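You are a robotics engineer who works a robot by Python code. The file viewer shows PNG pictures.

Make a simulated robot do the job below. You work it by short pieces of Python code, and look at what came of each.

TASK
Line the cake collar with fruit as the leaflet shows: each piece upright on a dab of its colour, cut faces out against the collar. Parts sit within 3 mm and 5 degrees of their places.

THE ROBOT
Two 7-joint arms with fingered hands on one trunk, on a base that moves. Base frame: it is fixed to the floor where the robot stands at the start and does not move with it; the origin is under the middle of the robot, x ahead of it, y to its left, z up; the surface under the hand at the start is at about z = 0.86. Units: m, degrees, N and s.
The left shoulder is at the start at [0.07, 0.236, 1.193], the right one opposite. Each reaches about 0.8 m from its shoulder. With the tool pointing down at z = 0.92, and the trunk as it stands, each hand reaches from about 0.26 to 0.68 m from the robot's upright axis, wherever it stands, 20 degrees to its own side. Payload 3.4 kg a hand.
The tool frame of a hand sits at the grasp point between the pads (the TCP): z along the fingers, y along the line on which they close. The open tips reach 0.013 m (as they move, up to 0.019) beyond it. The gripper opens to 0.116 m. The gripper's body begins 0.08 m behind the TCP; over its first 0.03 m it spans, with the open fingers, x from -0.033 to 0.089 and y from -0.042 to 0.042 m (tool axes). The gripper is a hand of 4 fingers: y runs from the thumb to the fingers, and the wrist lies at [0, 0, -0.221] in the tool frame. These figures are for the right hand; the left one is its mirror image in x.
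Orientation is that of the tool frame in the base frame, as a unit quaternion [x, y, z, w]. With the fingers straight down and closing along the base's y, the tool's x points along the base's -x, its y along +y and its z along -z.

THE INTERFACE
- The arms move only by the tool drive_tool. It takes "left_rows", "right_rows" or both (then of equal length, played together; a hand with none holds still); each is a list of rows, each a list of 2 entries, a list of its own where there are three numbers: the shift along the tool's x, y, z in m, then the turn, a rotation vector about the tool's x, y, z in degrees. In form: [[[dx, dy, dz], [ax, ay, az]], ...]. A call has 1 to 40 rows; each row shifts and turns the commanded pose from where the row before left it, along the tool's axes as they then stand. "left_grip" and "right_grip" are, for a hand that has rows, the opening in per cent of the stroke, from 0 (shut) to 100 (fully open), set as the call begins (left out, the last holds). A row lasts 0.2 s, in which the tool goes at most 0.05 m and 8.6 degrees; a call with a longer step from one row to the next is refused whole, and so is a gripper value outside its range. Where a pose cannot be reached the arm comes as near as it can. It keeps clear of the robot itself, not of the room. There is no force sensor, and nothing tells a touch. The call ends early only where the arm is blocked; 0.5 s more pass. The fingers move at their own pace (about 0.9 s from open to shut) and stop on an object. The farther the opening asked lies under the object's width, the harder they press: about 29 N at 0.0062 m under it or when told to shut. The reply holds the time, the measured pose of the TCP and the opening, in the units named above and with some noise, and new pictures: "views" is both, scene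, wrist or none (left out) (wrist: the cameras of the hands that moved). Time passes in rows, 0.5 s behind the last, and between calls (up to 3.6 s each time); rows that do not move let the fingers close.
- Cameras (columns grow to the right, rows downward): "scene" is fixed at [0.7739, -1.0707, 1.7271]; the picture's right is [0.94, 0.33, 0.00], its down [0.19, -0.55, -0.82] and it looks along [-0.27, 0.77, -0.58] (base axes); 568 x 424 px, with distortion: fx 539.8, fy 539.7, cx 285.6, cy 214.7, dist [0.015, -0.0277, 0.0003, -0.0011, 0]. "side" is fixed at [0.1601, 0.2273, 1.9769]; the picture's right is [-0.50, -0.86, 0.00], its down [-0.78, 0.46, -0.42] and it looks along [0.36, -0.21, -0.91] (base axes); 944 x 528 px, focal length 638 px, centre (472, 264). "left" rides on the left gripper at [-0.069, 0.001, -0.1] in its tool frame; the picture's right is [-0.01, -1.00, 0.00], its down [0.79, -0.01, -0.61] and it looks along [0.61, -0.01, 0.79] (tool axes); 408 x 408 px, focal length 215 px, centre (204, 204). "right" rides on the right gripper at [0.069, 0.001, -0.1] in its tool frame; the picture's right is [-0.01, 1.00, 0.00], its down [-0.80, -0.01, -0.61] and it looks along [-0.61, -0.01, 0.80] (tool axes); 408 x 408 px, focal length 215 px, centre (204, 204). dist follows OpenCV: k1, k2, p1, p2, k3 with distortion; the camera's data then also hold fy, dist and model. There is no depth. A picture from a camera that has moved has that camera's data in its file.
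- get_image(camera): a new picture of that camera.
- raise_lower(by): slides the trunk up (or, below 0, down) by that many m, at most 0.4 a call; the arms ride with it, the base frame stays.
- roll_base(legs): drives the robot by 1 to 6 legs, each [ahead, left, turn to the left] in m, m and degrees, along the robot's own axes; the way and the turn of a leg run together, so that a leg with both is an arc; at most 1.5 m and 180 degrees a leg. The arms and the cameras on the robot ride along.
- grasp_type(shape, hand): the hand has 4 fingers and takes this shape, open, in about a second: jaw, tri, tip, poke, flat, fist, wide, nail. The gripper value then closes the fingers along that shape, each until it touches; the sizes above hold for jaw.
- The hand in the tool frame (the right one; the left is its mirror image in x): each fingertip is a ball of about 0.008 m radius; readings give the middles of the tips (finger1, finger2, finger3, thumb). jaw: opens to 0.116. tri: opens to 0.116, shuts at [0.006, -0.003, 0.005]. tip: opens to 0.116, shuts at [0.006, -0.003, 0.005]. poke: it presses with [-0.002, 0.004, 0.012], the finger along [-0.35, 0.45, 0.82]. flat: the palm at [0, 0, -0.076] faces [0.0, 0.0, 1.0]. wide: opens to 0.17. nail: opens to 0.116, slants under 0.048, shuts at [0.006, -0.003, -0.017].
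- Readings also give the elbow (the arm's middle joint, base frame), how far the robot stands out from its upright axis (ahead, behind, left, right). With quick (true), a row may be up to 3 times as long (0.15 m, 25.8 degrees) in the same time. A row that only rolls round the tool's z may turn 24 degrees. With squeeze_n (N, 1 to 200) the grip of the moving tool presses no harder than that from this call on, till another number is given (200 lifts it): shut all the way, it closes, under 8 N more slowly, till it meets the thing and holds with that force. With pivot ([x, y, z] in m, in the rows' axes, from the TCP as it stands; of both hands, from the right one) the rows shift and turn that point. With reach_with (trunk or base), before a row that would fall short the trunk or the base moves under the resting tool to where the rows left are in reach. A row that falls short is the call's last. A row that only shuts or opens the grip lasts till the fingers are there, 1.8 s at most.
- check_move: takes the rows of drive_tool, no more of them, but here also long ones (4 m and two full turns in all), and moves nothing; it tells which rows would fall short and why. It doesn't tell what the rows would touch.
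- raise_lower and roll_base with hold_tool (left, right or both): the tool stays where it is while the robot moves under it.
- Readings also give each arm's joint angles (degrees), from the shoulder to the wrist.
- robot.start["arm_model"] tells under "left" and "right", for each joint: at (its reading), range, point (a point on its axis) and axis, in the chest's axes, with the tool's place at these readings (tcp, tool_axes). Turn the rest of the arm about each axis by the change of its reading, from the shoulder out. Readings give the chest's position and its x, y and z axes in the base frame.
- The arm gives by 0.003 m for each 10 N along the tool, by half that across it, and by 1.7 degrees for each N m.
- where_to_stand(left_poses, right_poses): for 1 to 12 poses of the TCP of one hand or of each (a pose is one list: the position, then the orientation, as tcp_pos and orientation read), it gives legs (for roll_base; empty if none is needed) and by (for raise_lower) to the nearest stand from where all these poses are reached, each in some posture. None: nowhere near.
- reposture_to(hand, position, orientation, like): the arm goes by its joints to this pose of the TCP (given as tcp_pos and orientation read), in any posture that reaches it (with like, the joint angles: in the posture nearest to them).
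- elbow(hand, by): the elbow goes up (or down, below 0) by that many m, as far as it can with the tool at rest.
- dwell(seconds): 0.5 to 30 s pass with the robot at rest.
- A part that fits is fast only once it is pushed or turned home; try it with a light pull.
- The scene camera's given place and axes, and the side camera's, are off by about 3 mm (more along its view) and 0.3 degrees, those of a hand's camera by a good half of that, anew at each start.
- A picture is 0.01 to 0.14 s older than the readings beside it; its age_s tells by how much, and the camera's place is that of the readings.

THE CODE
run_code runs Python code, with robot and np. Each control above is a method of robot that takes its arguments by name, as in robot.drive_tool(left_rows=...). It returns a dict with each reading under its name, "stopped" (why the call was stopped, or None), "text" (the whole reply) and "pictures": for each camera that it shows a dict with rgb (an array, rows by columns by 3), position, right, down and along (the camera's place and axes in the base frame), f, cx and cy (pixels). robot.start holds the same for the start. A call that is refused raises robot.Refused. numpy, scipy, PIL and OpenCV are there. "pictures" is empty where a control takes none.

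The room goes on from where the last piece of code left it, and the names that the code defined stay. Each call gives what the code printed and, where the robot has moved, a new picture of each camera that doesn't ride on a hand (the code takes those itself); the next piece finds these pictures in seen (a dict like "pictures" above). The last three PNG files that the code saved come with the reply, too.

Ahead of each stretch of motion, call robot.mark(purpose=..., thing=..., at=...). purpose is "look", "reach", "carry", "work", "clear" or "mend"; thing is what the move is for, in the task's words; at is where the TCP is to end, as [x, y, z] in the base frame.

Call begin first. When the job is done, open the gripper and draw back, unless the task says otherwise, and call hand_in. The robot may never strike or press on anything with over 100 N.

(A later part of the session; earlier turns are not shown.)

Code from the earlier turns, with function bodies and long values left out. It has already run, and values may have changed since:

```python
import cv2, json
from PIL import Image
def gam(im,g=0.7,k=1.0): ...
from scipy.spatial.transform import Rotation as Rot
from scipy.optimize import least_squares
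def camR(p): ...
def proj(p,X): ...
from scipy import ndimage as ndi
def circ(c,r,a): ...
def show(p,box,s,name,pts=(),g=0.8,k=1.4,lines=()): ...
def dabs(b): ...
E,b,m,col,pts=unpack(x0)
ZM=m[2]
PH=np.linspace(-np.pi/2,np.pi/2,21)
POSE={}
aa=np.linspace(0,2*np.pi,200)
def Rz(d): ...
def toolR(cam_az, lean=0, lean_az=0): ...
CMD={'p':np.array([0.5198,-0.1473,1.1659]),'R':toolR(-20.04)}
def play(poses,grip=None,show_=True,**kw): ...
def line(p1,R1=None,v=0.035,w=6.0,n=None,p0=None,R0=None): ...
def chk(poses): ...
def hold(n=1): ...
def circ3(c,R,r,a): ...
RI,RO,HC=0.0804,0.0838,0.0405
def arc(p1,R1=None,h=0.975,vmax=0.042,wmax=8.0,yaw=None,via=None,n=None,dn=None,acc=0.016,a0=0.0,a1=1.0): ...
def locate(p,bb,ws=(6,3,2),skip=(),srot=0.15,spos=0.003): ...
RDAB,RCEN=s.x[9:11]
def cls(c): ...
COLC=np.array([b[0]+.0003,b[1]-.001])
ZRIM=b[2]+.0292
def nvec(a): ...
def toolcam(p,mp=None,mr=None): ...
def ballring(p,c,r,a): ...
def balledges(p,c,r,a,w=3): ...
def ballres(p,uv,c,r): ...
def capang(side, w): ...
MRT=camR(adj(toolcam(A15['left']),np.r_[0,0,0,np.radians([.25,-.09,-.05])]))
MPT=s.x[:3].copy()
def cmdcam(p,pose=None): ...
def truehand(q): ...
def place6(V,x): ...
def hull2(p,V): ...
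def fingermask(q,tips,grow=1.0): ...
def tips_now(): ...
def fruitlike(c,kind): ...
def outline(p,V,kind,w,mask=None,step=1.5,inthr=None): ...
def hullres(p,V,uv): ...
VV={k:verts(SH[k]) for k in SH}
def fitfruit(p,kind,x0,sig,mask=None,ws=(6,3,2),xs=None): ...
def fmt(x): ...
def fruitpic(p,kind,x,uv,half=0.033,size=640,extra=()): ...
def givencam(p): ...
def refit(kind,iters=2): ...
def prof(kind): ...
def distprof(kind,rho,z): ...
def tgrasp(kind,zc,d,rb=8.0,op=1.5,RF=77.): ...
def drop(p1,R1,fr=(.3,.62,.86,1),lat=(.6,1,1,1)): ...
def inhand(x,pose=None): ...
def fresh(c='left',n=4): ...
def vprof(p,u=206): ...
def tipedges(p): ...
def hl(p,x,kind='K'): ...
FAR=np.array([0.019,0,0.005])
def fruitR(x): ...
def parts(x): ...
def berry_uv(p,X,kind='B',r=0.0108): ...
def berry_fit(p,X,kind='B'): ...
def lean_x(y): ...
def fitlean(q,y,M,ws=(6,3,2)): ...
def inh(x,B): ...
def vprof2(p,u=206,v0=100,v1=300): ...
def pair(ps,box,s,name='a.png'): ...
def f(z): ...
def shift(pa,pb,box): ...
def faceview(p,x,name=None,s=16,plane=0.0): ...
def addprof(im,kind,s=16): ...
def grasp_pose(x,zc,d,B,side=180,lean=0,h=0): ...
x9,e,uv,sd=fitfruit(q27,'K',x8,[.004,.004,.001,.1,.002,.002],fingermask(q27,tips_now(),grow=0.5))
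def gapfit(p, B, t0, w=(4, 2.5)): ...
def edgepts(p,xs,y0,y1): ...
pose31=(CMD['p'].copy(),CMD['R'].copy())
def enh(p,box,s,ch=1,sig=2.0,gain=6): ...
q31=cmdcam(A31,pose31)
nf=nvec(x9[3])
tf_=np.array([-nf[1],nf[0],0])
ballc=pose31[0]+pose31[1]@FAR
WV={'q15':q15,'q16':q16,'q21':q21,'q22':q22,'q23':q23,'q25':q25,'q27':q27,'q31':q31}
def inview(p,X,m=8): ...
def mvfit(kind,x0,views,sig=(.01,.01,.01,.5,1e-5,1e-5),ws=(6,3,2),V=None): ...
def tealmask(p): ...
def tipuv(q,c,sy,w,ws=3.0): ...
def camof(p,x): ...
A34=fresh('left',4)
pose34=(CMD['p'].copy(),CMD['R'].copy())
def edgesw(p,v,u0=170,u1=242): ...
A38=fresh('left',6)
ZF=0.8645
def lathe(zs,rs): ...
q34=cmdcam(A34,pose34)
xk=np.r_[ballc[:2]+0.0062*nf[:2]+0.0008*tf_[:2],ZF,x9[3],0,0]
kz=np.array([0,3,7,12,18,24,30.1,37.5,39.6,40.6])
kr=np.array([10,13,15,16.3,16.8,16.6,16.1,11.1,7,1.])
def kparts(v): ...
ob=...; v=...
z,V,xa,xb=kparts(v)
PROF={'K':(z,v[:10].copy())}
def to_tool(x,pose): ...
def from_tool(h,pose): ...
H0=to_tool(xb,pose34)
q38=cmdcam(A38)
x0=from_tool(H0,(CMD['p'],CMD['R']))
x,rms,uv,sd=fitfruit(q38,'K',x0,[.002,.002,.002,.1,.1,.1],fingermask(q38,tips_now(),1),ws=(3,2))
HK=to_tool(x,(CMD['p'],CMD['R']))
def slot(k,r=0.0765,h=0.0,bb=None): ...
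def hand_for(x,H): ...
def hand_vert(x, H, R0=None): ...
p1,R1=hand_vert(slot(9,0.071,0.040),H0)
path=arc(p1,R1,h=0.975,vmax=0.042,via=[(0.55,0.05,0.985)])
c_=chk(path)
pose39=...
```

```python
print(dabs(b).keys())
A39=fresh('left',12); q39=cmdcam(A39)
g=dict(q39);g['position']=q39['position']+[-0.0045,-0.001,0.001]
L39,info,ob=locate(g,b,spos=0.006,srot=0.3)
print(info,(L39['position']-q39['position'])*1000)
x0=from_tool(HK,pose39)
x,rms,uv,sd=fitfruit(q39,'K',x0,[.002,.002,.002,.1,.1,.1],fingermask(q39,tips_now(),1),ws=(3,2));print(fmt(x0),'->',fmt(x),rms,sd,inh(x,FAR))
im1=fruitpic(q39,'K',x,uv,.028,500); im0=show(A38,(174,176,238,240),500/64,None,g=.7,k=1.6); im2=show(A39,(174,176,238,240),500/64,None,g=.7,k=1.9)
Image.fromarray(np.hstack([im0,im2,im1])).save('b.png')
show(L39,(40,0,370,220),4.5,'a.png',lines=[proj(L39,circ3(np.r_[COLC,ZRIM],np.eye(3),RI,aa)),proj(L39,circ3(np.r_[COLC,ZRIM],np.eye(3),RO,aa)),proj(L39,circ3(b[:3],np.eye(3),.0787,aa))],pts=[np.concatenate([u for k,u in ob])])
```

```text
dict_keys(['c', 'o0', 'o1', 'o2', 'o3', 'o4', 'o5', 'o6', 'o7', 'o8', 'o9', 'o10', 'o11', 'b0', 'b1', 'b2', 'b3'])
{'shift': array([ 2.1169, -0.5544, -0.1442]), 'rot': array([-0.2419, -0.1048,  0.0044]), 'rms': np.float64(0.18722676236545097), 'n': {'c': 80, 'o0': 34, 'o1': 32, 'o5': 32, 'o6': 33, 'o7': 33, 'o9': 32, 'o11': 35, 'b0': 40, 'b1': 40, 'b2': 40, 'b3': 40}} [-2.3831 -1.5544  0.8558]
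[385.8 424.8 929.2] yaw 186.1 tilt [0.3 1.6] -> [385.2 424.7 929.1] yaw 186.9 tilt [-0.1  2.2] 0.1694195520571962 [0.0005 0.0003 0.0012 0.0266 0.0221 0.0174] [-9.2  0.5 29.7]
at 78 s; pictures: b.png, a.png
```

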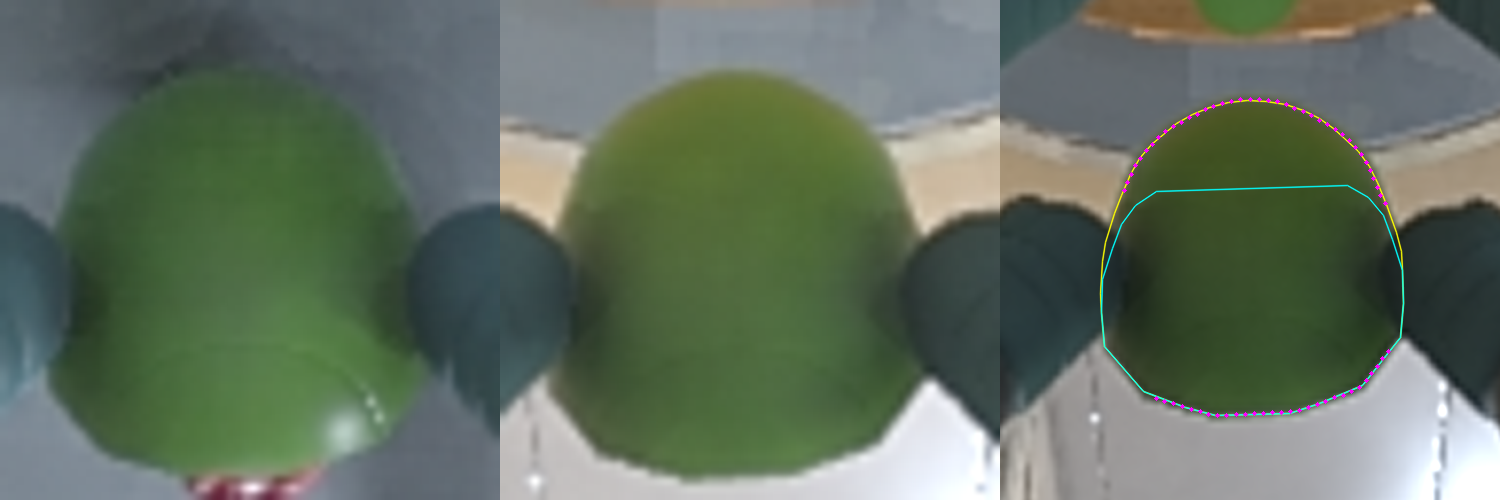

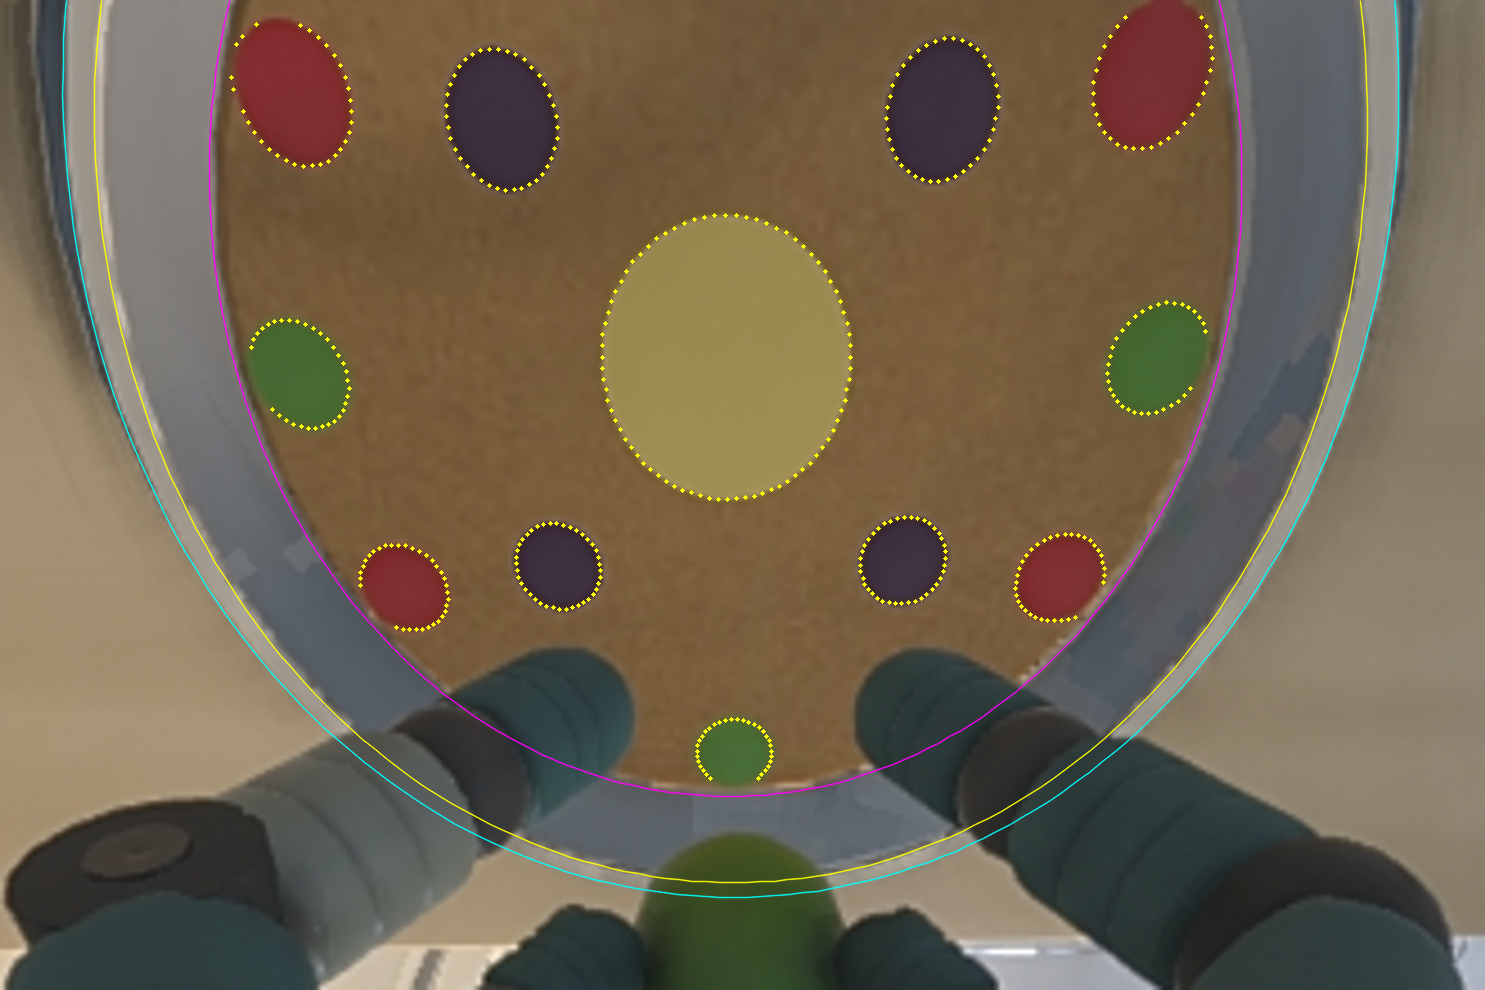

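```python
def corr(L,pose):
    t,R=truehand(L);return (t-pose[0],R@pose[1].T)
def cmd_for(x,H,c):
    # upright commanded hand pose that puts the held thing at x (cake frame)
    p,R=hand_vert(x,H);dy=np.degrees(Rot.from_matrix(c[1]).as_rotvec()[2]);Rc=Rz(-dy)@R
    return x[:3]-c[1]@Rc@H[0]-c[0],Rc
def polar(x,bb=None):
    bb=b if bb is None else bb
    d=x[:2]-bb[:2];a=np.arctan2(d[1],d[0]);k=int(np.round(np.degrees(a-bb[3])/30))%12;a0=bb[3]+np.radians(30*k);n_=nvec(a0);t_=np.array([-n_[1],n_[0],0])
    up_=fruitR(x)[:,2]
    return 'o%d r %.1f t %.1f h %.1f dyaw %.1f tilt out %.1f side %.1f'%(k,d@n_[:2]*1000,d@t_[:2]*1000,(x[2]-bb[2])*1000,(np.degrees(x[3]-a0)+180)%360-180,np.degrees(up_@n_),np.degrees(up_@t_))
c39=corr(L39,pose39);print(c39[0]*1000)
HK=to_tool(x,pose39);print(HK[0]*1000,H0[0]*1000)
Hm=((HK[0]+H0[0])/2,HK[1])
p1,R1=cmd_for(slot(9,0.0745,0.004),Hm,c39);print(p1,CMD['p'])
robot.mark(purpose='carry',thing='kiwi half',at=[float(v) for v in p1])
play(line(p1,R1,n=4))
A40=fresh('left',8); pose40=(CMD['p'].copy(),CMD['R'].copy())
def seecake(A,pose,c,skip=()):
    g=cmdcam(A,(pose[0]+c[0],c[1]@pose[1]));L,info,ob=locate(g,b,spos=0.003,srot=0.15,skip=skip);c2=corr(L,pose)
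    print('corr',(c2[0]*1000).round(2),np.degrees(Rot.from_matrix(c2[1]).as_rotvec()).round(2),'rms %.2f'%info['rms'],len(ob));return L,c2,ob
L40,c40,ob=seecake(A40,pose40,c39)
x0=from_tool(HK,truehand(L40))
x,rms,uv,sd=fitfruit(L40,'K',x0,[.002,.002,.002,.1,.1,.1],fingermask(L40,tips_now(),1),ws=(3,2));print(polar(x0),'->',polar(x),rms,to_tool(x,truehand(L40))[0]*1000)
show(L40,(60,40,350,270),5,'a.png',lines=[proj(L40,circ3(np.r_[COLC,ZRIM],np.eye(3),RI,aa)),proj(L40,circ3(np.r_[COLC,ZRIM],np.eye(3),RO,aa)),proj(L40,circ3(b[:3],np.eye(3),.0787,aa))],pts=[np.concatenate([u for k,u in ob]),uv],k=1.7)
```

```text
[-2.823  -1.3674  1.1454]
[29.2896  0.0654 34.3741] [28.753 -0.055 35.3  ]
[0.4143 0.427  0.9258] [0.4145 0.4267 0.9635]
t 79.4 stop None p [0.4141 0.4269 0.9268] camaz 2.75 z [-0.0039 -0.0041 -1.    ] w 0.0251 q [98.9, 134.6, -98.4, 95.6, -96.3, 88.7, -105.8] base [0.0745, -0.1534, -19.9] chest [0.0767, -0.1525, 1.1899]
   err mm [-0.2 -0.1  1. ] deg [-0.23  0.22  0.03]
corr [-1.92 -0.95  0.52] [-0.02  0.23 -0.02] rms 0.21 13
o9 r 73.8 t -0.3 h 3.8 dyaw 0.0 tilt out -2.4 side 0.1 -> o9 r 69.3 t -2.6 h 6.3 dyaw -2.7 tilt out 0.5 side 4.5 0.20897905566268662 [24.8867  2.5808 31.9176]
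at 79 s; pictures: scene, side, a.png
```

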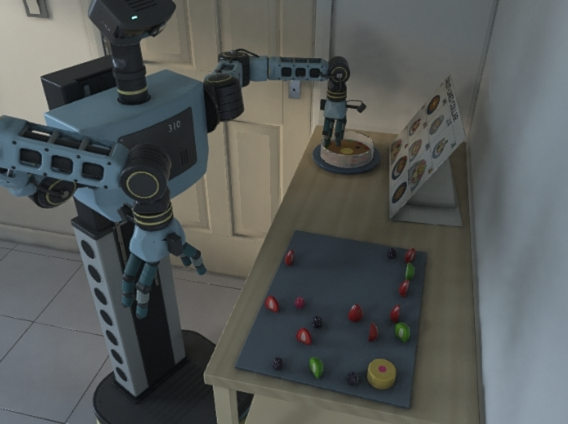

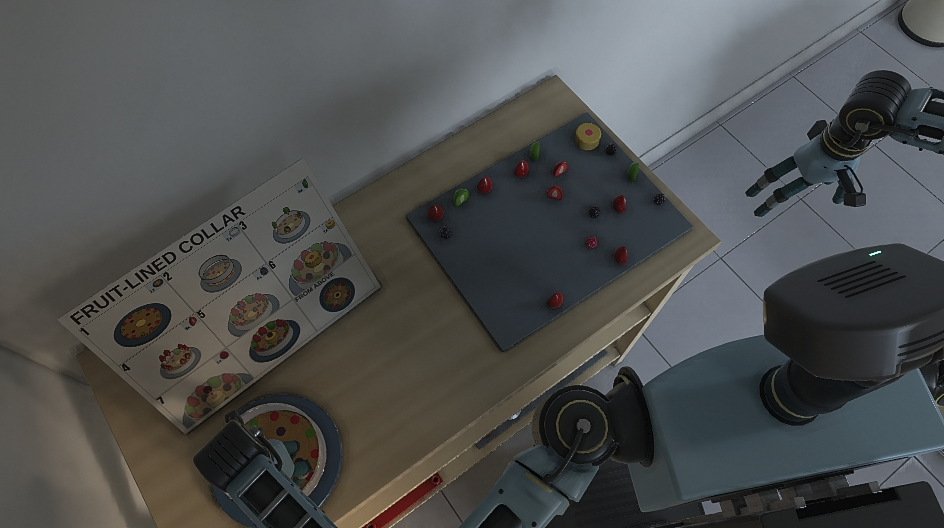

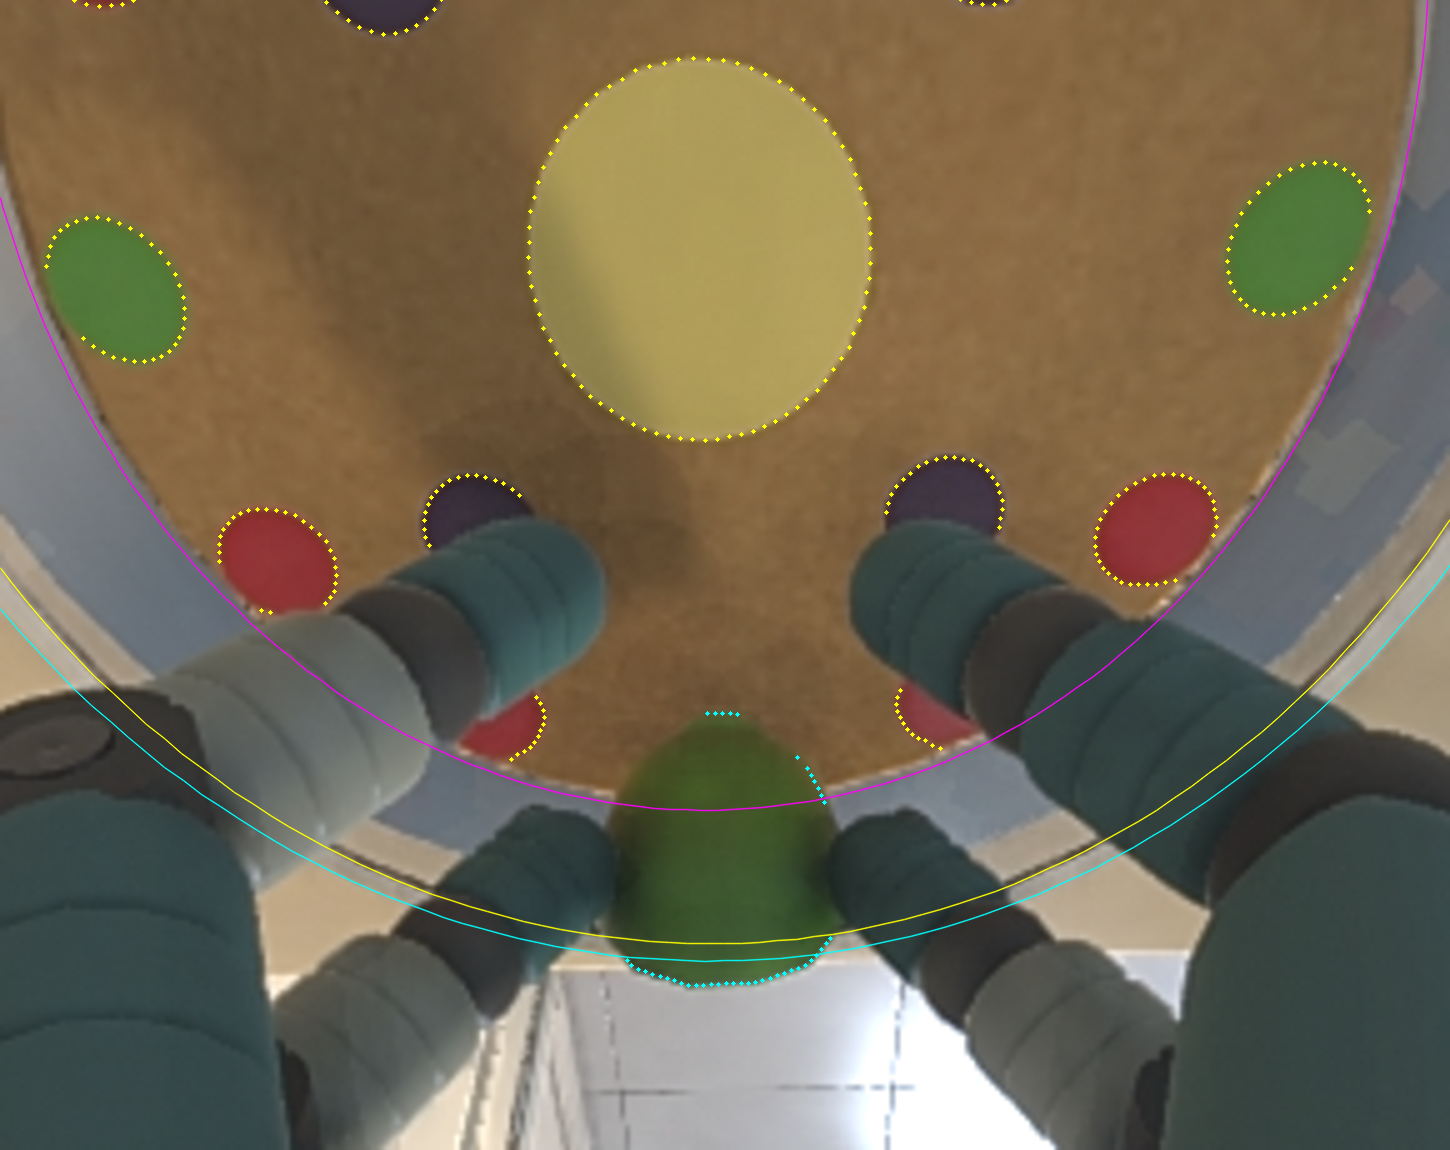

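```python
def topedge(p,v0=225,v1=250,us=range(198,212)):
    o=[]
    for u in us:
        c=p['f32'][v0:v1,u];L=fruitlike(c,'K');j=np.nonzero(L>0.1)[0].max();a_,b_=c[j-2],c[j+3];f_=((c[j-2:j+4]-a_)@(b_-a_))/((b_-a_)@(b_-a_));o.append(v0+j-2+(1-f_).sum())
    return np.round(np.mean(o),2)
pa,Ra=cmd_for(slot(9,0.0764,0.0025),Hm,c40);p1,R1=cmd_for(slot(9,0.0764,-0.0012),Hm,c40)
robot.mark(purpose='carry',thing='kiwi half',at=[float(v) for v in p1])
play([(pa,Ra),((pa+p1)/2,R1),(p1,R1)])
A41=fresh('left',8); pose41=(CMD['p'].copy(),CMD['R'].copy())
L41,c41,ob=seecake(A41,pose41,c40,skip=('o9',))
print([topedge(v) for v in (A39,A40,A41)],np.array(tips_now())[:,:3]*1000)
print(polar(from_tool(Hm,truehand(L41))))
Image.fromarray(np.hstack([show(v,(160,160,250,250),8,None,g=0.7,k=1.9) for v in (A40,A41)])).save('a.png')
```

```text
t 80.6 stop None p [0.4109 0.427  0.9216] camaz 2.75 z [-0.0019 -0.004  -1.    ] w 0.0245 q [98.8, 135.4, -99.1, 96.3, -96.4, 87.9, -105.8] base [0.0745, -0.1534, -19.9] chest [0.0766, -0.1526, 1.1899]
   err mm [-0.6  0.6  0.4] deg [-0.23  0.11  0.08]
corr [-2.93 -1.44  0.49] [-0.01  0.12  0.02] rms 0.19 13
[np.float64(237.12), np.float64(237.04), np.float64(236.4)] [[-19.8  20.4   4.9]
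 [ 18.7  20.9   4.9]
 [ 19.7 -21.    4.4]
 [-19.5 -20.1   4.5]]
o9 r 77.4 t 0.4 h -1.3 dyaw 0.0 tilt out -2.3 side 0.1
at 81 s; pictures: scene, side, a.png
```

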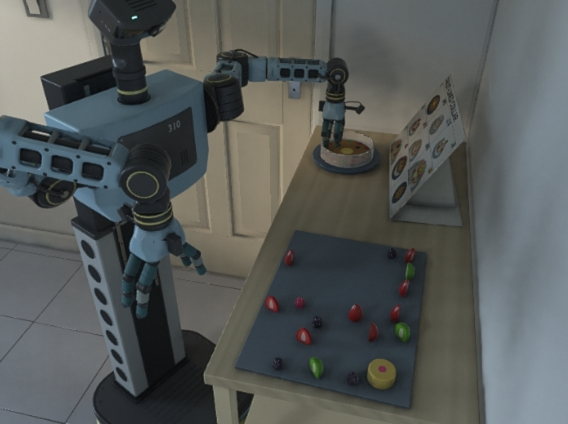

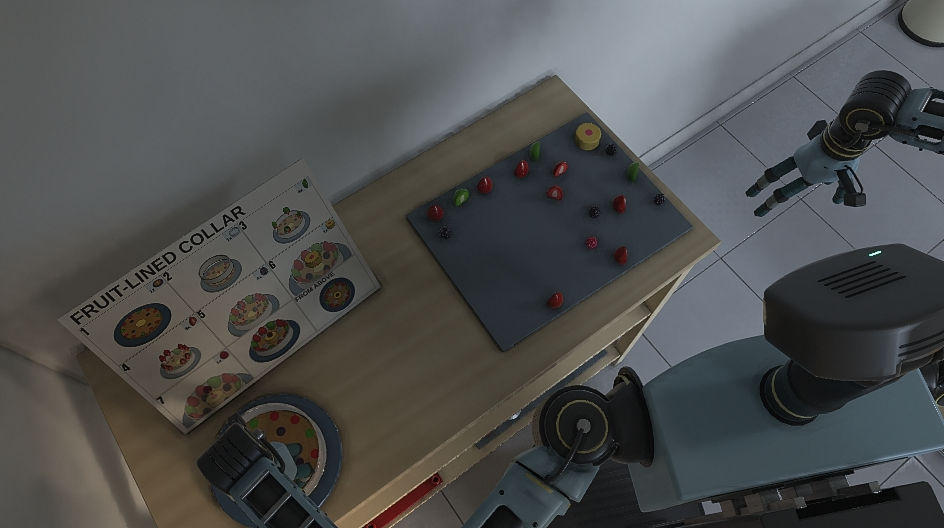

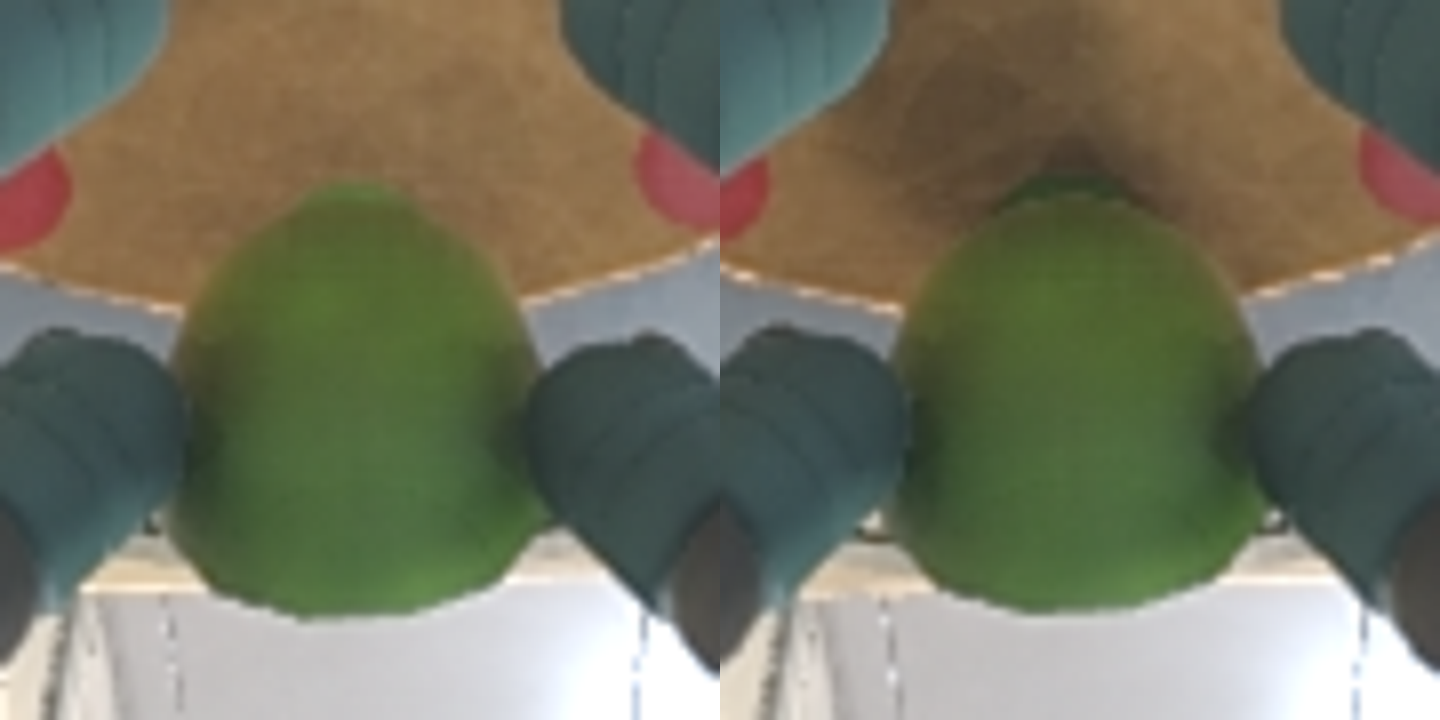

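```python
def unwrap(L,z,r0=0.070,r1=0.092,a0=-130,a1=130,a_c=None,da=0.25,dr=0.0001):
    a=np.radians(np.arange(a0,a1,da))+a_c;rr=np.arange(r0,r1,dr)
    X=np.stack([b[0]+rr[:,None]*np.cos(a),b[1]+rr[:,None]*np.sin(a),np.full((len(rr),len(a)),z)],-1).reshape(-1,3)
    u=proj(L,X);im=np.stack([ndi.map_coordinates(L['f32'][...,j],[u[:,1]-.5,u[:,0]-.5],order=3,mode='constant') for j in range(3)],-1).reshape(len(rr),len(a),3)
    im=gam(im.clip(0,255),.8,1.6).copy()
    for r in np.arange(0.072,r1,0.004):
        y=int(round((r-r0)/dr));im[y,::6]=(255,255,0);cv2.putText(im,'%d'%round(r*1000),(0,y),0,.4,(255,255,0),1)
    return im
ac=slot(9)[3]
Image.fromarray(np.vstack([unwrap(L,ZRIM,a_c=ac,a0=-150,a1=150,da=.2) for L in (L39,L40,L41)]+[unwrap(L,b[2],a_c=ac,a0=-150,a1=150,da=.2,r1=.084) for L in (L39,L40,L41)])).save('a.png')
```

```text
Traceback (most recent call last):
  File "code91", line 10, in <module>
    Image.fromarray(np.vstack([unwrap(L,ZRIM,a_c=ac,a0=-150,a1=150,da=.2) for L in (L39,L40,L41)]+[unwrap(L,b[2],a_c=ac,a0=-150,a1=150,da=.2,r1=.084) for L in (L39,L40,L41)])).save('a.png')
                               ~~~~~~^^^^^^^^^^^^^^^^^^^^^^^^^^^^^^^^^^^^
  File "code91", line 7, in unwrap
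    y=int(round((r-r0)/dr));im[y,::6]=(255,255,0);cv2.putText(im,'%d'%round(r*1000),(0,y),0,.4,(255,255,0),1)
                            ~~^^^^^^^
IndexError: index 220 is out of bounds for axis 0 with size 220
at 81 s; pictures: none, as the robot has not moved
```

```python
def unwrap(L,z,r0=0.070,r1=0.092,a0=-130,a1=130,a_c=None,da=0.25,dr=0.0001):
    a=np.radians(np.arange(a0,a1,da))+a_c;rr=np.arange(r0,r1,dr)
    X=np.stack([b[0]+rr[:,None]*np.cos(a),b[1]+rr[:,None]*np.sin(a),np.full((len(rr),len(a)),z)],-1).reshape(-1,3)
    u=proj(L,X);im=np.stack([ndi.map_coordinates(L['f32'][...,j],[u[:,1]-.5,u[:,0]-.5],order=3,mode='constant') for j in range(3)],-1).reshape(len(rr),len(a),3)
    im=gam(im.clip(0,255),.8,1.6).copy()
    for r in np.arange(0.072,r1-.001,0.004):
        y=int(round((r-r0)/dr));im[y,::6]=(255,255,0);cv2.putText(im,'%d'%round(r*1000),(0,y),0,.4,(255,255,0),1)
    return im
Image.fromarray(np.vstack([unwrap(L,ZRIM,a_c=ac,a0=-150,a1=150,da=.2) for L in (L39,L40,L41)]+[unwrap(L,b[2],a_c=ac,a0=-150,a1=150,da=.2,r1=.084) for L in (L39,L40,L41)])).save('a.png')
```

```text
at 81 s; pictures: a.png
```

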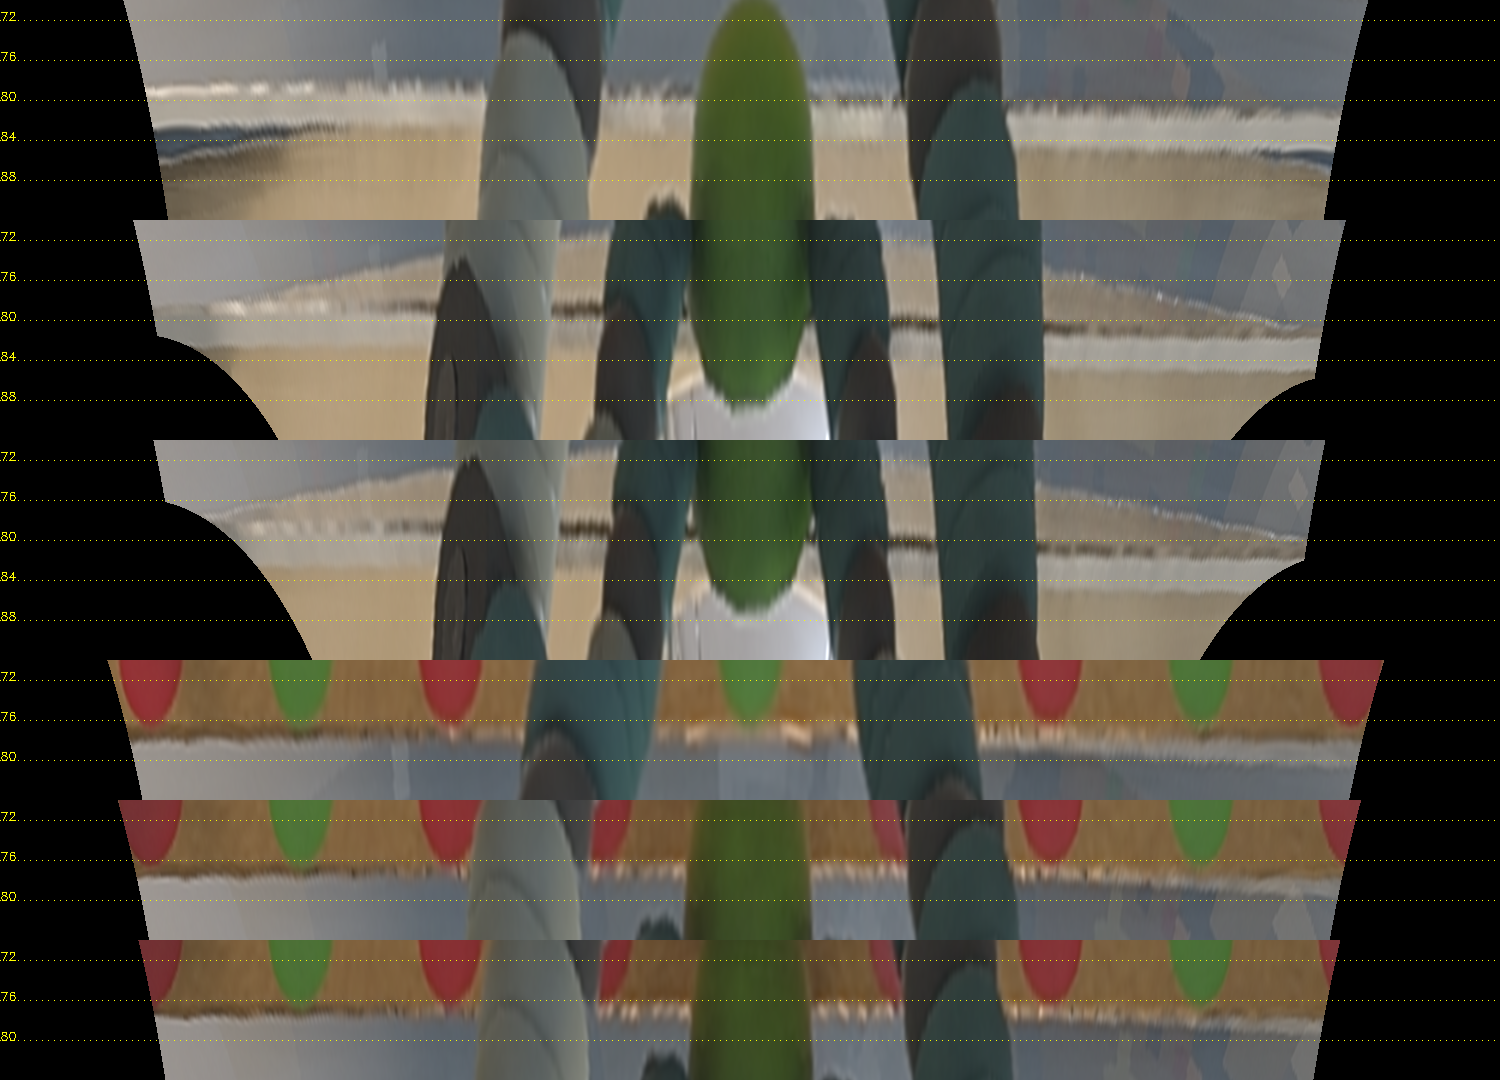

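```python
p1=CMD['p']-0.0015*nvec(ac)
robot.mark(purpose='clear',thing='kiwi half',at=[float(v) for v in p1])
play(line(p1,n=1),grip=31/1.16)
A42=fresh('left',8); pose42=(CMD['p'].copy(),CMD['R'].copy())
L42,c42,ob=seecake(A42,pose42,c41,skip=('o9',))
print([topedge(v) for v in (A39,A40,A41,A42)],np.array(tips_now())[:,:3]*1000)
def dabmask(L,keys,grow=2):
    M=np.zeros((816,816),np.uint8);D=dabs(b)
    for k in keys: cv2.fillConvexPoly(M,np.int32(proj(L,circ(D[k],RDAB,aa))*2),1)
    return ndi.binary_dilation(M,iterations=grow*2)
xs=[]
for L,tp in ((L41,None),(L42,None)):
    x0=from_tool(HK,truehand(L41));m=fingermask(L,tips_now(),1)|dabmask(L,['o9'],1)
    x0[2]=b[2];x0[4:]=0
    x,rms,uv,sd=fitfruit(L,'K',x0,[.003,.003,.0001,.1,.001,.001],m,ws=(3,2));print('upright',polar(x),rms);xs.append((L,x,uv))
    x,rms,uv,sd=fitfruit(L,'K',x0,[.003,.003,.003,.1,.1,.1],m,ws=(3,2));print('free',polar(x),rms)
Image.fromarray(np.hstack([fruitpic(L,'K',x,uv,.03,700) for L,x,uv in xs])).save('a.png')
```

```text
t 81.5 stop None p [0.4134 0.426  0.9225] camaz 2.75 z [-0.0019 -0.004  -1.    ] w 0.03 q [98.8, 135.1, -99.1, 96.1, -96.4, 87.9, -105.7] base [0.0745, -0.1534, -19.9] chest [0.0766, -0.1526, 1.1899]
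   err mm [ 0.4 -0.6  1.3] deg [-0.23  0.11  0.08]
corr [-2.99 -1.64  0.65] [-0.05  0.12  0.03] rms 0.21 13
[np.float64(237.12), np.float64(237.04), np.float64(236.4), np.float64(233.49)] [[-19.7  23.3   4.9]
 [ 19.4  22.3   3.6]
 [ 19.2 -22.6   3.9]
 [-19.5 -24.3   4.5]]
upright o9 r 74.6 t 0.1 h -0.0 dyaw -2.7 tilt out -0.0 side 0.0 0.4156257408452558
free o9 r 78.4 t -0.2 h -0.5 dyaw -0.6 tilt out -4.6 side 1.5 0.09317922940371838
upright o9 r 74.3 t -0.5 h -0.0 dyaw -1.4 tilt out -0.0 side -0.0 0.3992792426371957
free o9 r 76.3 t -0.6 h -3.0 dyaw -0.5 tilt out -2.0 side 0.6 0.15993419358607439
at 82 s; pictures: scene, side, a.png
```

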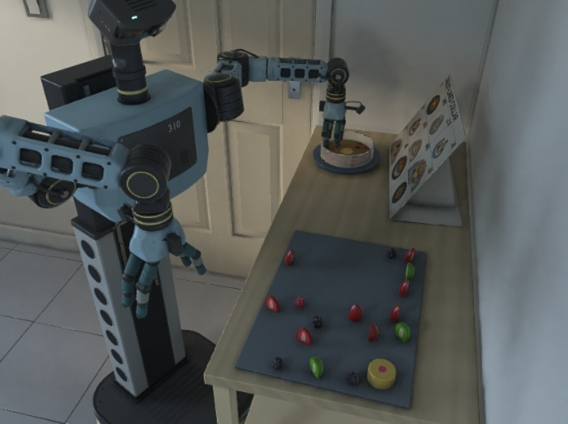

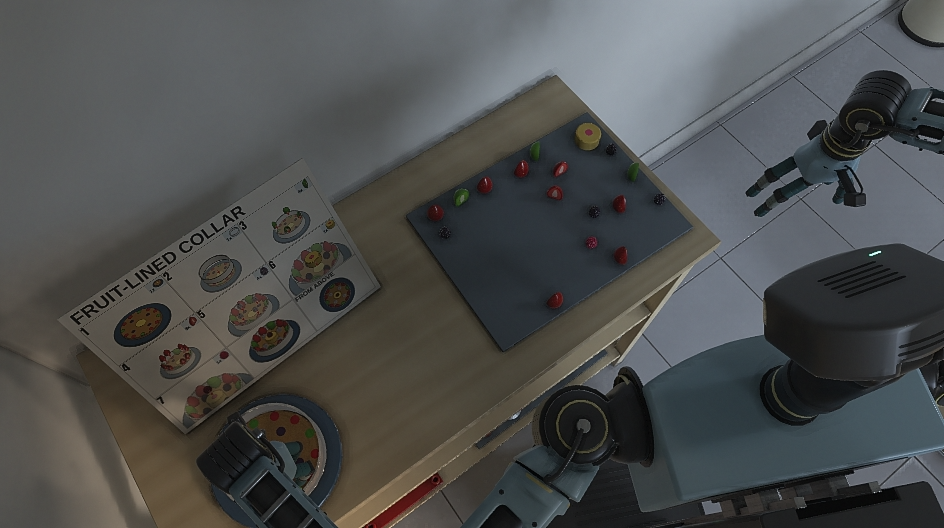

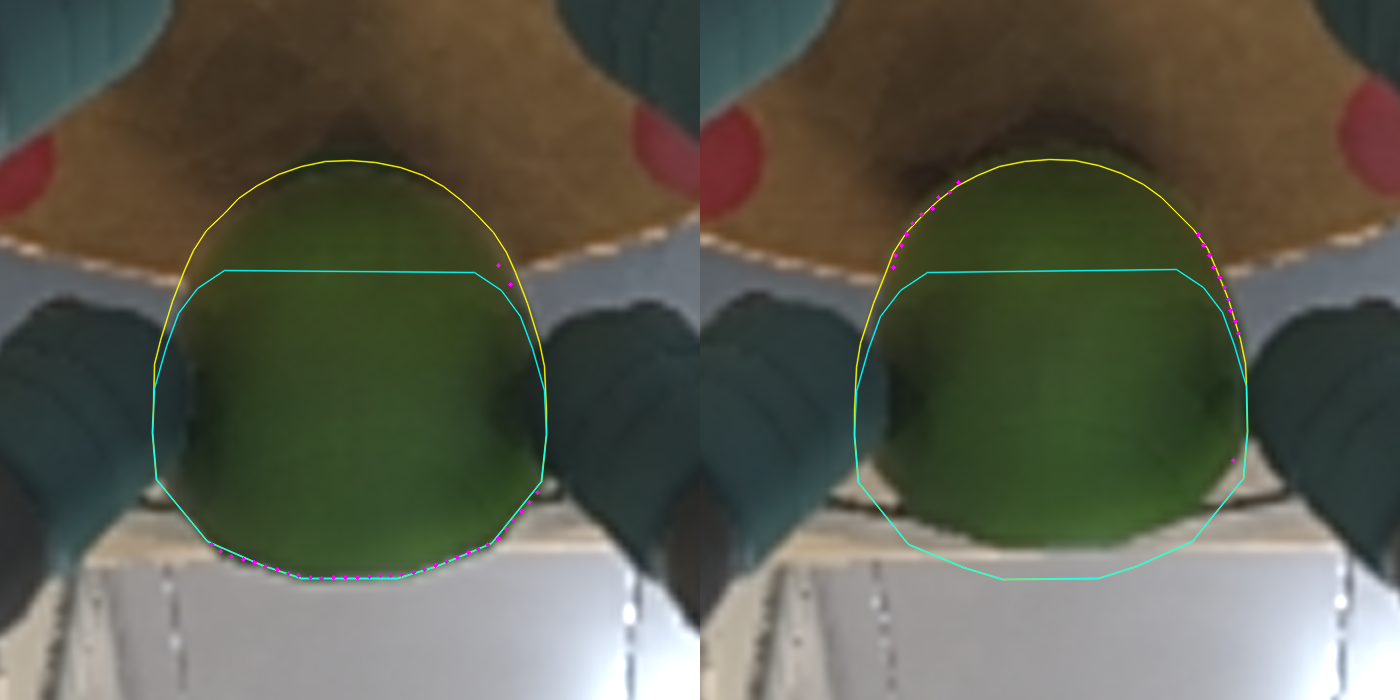

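```python
MPT_old=MPT.copy();dM=0.0035*np.array([0.61,0,0.79])
def remount(q):
    q=dict(q);q['position']=q['position']+(camR(q).T@MRT)@dM;return q
WV2={k:remount(v) for k,v in WV.items()};WV2['q34']=remount(q34)
MPT=MPT_old+dM
for k,vs in dict(S4=['q22','q23','q25','q27','q31'],S5=['q15','q16','q21','q22','q23'],S7=['q21','q22','q25','q27','q31']).items():
    x0=np.r_[POSE[k][0]+.003,POSE[k][1],ZM-.003,POSE[k][2],0,0]
    x,rms,ob=mvfit('S',x0,[(WV2[v],tealmask(WV2[v])) for v in vs]);print(k,fmt(x),round(rms,2),(x[:2]-POSE[k][:2])*1000)
# kiwi: shape + mat height + sponge view together
q31,q34=WV2['q31'],WV2['q34']
kz=np.array([0,3,7,12,18,24,29.5,36.7,39.2,40.4]);kr=np.array([10,13,15,16.1,16.7,16.4,15.7,11.0,6.7,3.5])
v=np.r_[kr,kz[6:],0,0,0,0, 0, 0, 0,0,0]
xp=slot(9,0.075)
def kparts(v):
    z=np.r_[kz[:6],v[10:14]];V=lathe(z,v[:10])
    xa=xk+np.r_[v[14]*1e-3*tf_+v[18]*1e-3*nf+[0,0,v[19]*1e-3],v[15]*.01,0,0];xb=xa+np.r_[v[16]*1e-3*tf_+v[17]*1e-3*nf,0,0,0]
    xc=xp+np.r_[v[20]*1e-3,v[21]*1e-3,0,v[22]*.01,0,0];return z,V,xa,xb,xc
def contact_gap(z,r,zc,d):
    S=np.concatenate([np.linspace([r[i],z[i]],[r[i+1],z[i+1]],40) for i in range(len(z)-1)]);m=abs(S[:,1]-zc)<8
    rho=(S[m,0]+np.sqrt(64-(S[m,1]-zc)**2)).max();return 2*(np.sqrt(rho**2-d*d)-8)
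m42=fingermask(L42,tips_now(),1)|dabmask(L42,['o9'],1)
b31=pose31[0]+pose31[1]@FAR;b34=pose34[0]+pose34[1]@FAR
for w in (4,3,2.5,2):
    z,V,xa,xb,xc=kparts(v)
    ob=[(q31,outline(q31,place6(V,xa),'K',w,step=1),0),(q34,outline(q34,place6(V,xb),'K',w,step=1),1),(L42,outline(L42,place6(V,xc),'K',w+1,m42,step=1),2)]
    def fr(v,pr=False):
        z,V,xa,xb,xc=kparts(v);sl=np.diff(v[:10])/np.diff(z)
        g1=contact_gap(z,v[:10],(b31[2]-xa[2])*1000,(xa[:3]-b31)@nf*1000);g2=contact_gap(z,v[:10],(b34[2]-xb[2])*1000,(xb[:3]-b34)@nf*1000+.4)
        if pr: print('gaps',g1,g2,'zc,d',(b31[2]-xa[2])*1000,(xa[:3]-b31)@nf*1000,(b34[2]-xb[2])*1000,(xb[:3]-b34)@nf*1000)
        return np.r_[np.concatenate([hullres(p,place6(V,[xa,xb,xc][i]),u) for p,u,i in ob])/.4,(v[:10]-kr)/np.r_[2,2,2,2,2,1,1,1,2,2],(v[10:14]-kz[6:])/1.5,v[14]/2,v[15]/5,v[16:18]/.6,v[18]/5,(v[19]-.3)/1.5,v[20:22]/5,v[22]/10,np.maximum(np.diff(sl),0)*30,np.diff(sl[:6])/.3,(g1-25.3)/.7,(g2-27.6)/.7]
    s=least_squares(fr,v,loss='soft_l1');v=s.x
z,V,xa,xb,xc=kparts(v);fr(v,True);print(z.round(1),v[:10].round(1),v[14:].round(2),fmt(xa),polar(xc))
Image.fromarray(np.hstack([(lambda p,u,i:(VV.__setitem__('K',V),fruitpic(p,'K',[xa,xb,xc][i],u,.028,520))[1])(p,u,i) for p,u,i in ob])).save('a.png')
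```

```text
S4 [ 646.7 -251.2  867.9] yaw 129.6 tilt [-0.  0.] 0.71 [1.7202 0.0629]
S5 [ 563.1 -351.7  868.1] yaw 245.7 tilt [-0. -0.] 0.83 [1.9729 1.6569]
S7 [ 470.3 -289.   864.9] yaw 257.5 tilt [-0.  0.] 0.71 [3.1188 0.1554]
gaps 26.574117781338238 28.216775732926813 zc,d 33.147635124698205 4.68321046984106 27.147635124698198 7.957558856593058
[ 0.   3.   7.  12.  18.  24.  28.7 35.4 38.3 39. ] [12.7 14.  15.5 16.2 16.7 16.1 15.2 11.   5.7  3.5] [ 0.11  1.1  -0.98  0.17 -1.52  3.15  1.98  0.35 -3.77] [ 550.8 -254.5  867.7] yaw 183.0 tilt [0. 0.] o9 r 73.0 t -0.2 h 0.0 dyaw -2.2 tilt out 0.0 side 0.0
at 82 s; pictures: a.png
```

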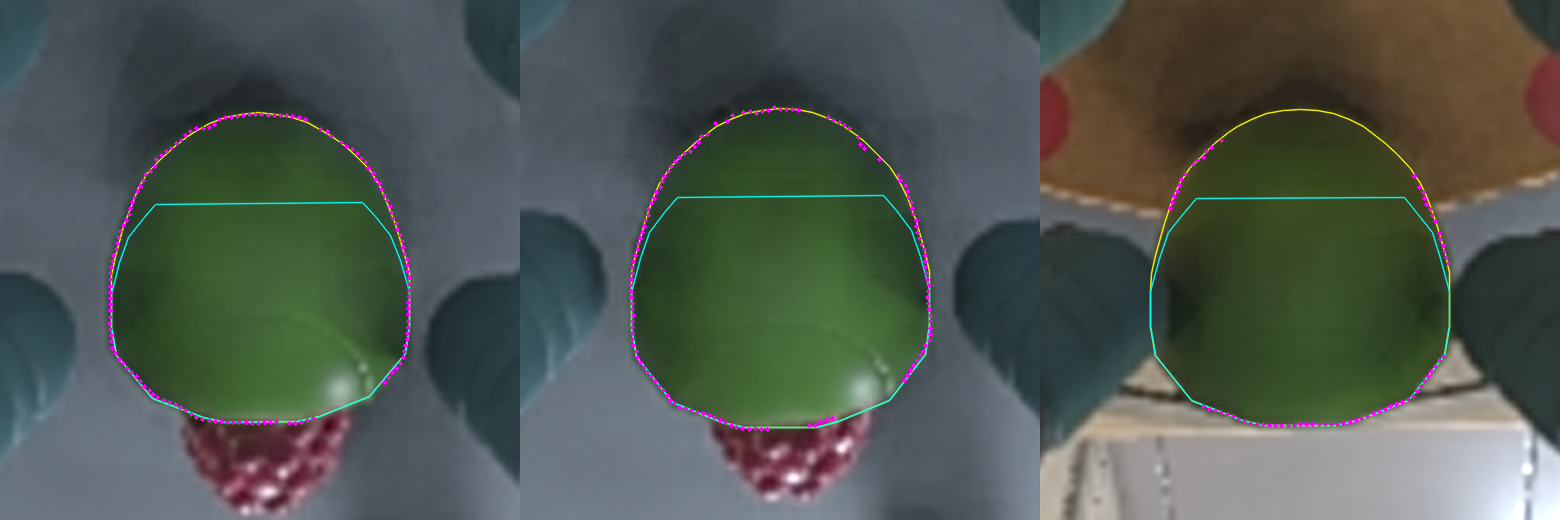

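```python
PROF['K']=(z.copy(),v[:10].copy());VV['K']=V;ZF=0.8677
c42=corr(L42,pose42);print(c42[0]*1000)
th=truehand(L42);bb_=th[0]+th[1]@FAR;print('ball in fruit frame',fruitR(xc).T@(bb_-xc[:3])*1000)
xK=xc.copy();xK[3]=slot(9)[3]
Hg=(FAR+[0.0093,0,0.028],toolR(0).T@Rz(180))
p1,R1=cmd_for(xK,Hg,c42);print((p1-CMD['p'])*1000)
robot.mark(purpose='mend',thing='kiwi half',at=[float(v) for v in p1])
play(line(p1,R1,n=1),show_=False)
play(hold(1),grip=24.3/1.16)
p2,R2=cmd_for(slot(9,0.0767,-0.0003),Hg,c42)
play([(p1+[0,0,.0018],R1),(p2+[0,0,.002],R2),(p2,R2)])
A43=fresh('left',8); pose43=(CMD['p'].copy(),CMD['R'].copy())
L43,c43,ob=seecake(A43,pose43,c42,skip=('o9',))
x0=from_tool(Hg,truehand(L43));m=fingermask(L43,tips_now(),1)|dabmask(L43,['o9'],1);print(polar(x0))
x,rms,uv,sd=fitfruit(L43,'K',x0,[.002,.002,.001,.1,.05,.05],m,ws=(3,2));print('free',polar(x),rms)
Image.fromarray(fruitpic(L43,'K',x,uv,.03,700)).save('a.png')
```

```text
[-0.8533 -1.5329  3.4137]
ball in fruit frame [-9.2841  1.0139 31.4513]
[-0.0771  2.2952 -3.4714]
t 83.1 stop None p [0.412  0.4285 0.9194] camaz 5.50 z [-0.0017 -0.0061 -1.    ] w 0.0279 q [98.8, 134.9, -99.7, 95.3, -96.3, 87.4, -103.5] base [0.0745, -0.1534, -19.9] chest [0.0766, -0.1525, 1.1899]
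   err mm [-0.9 -0.4  1.6] deg [-0.35  0.1   0.08]
t 84.1 stop None p [0.4084 0.4296 0.9175] camaz 5.50 z [-0.0018 -0.0041 -1.    ] w 0.0264 q [98.5, 135.5, -99.7, 95.8, -96.3, 87.2, -103.6] base [0.0745, -0.1534, -19.9] chest [0.0765, -0.1526, 1.1899]
   err mm [-0.8  1.2  0. ] deg [-0.23  0.1   0.08]
corr [-0.97 -1.15  3.42] [-0.04  0.15  0.05] rms 0.17 12
o9 r 76.8 t -0.4 h -0.3 dyaw 0.0 tilt out -0.2 side -0.0
free o9 r 77.6 t 0.2 h -0.1 dyaw -0.9 tilt out -1.8 side 0.4 0.11973523335683539
at 84 s; pictures: scene, side, a.png
```

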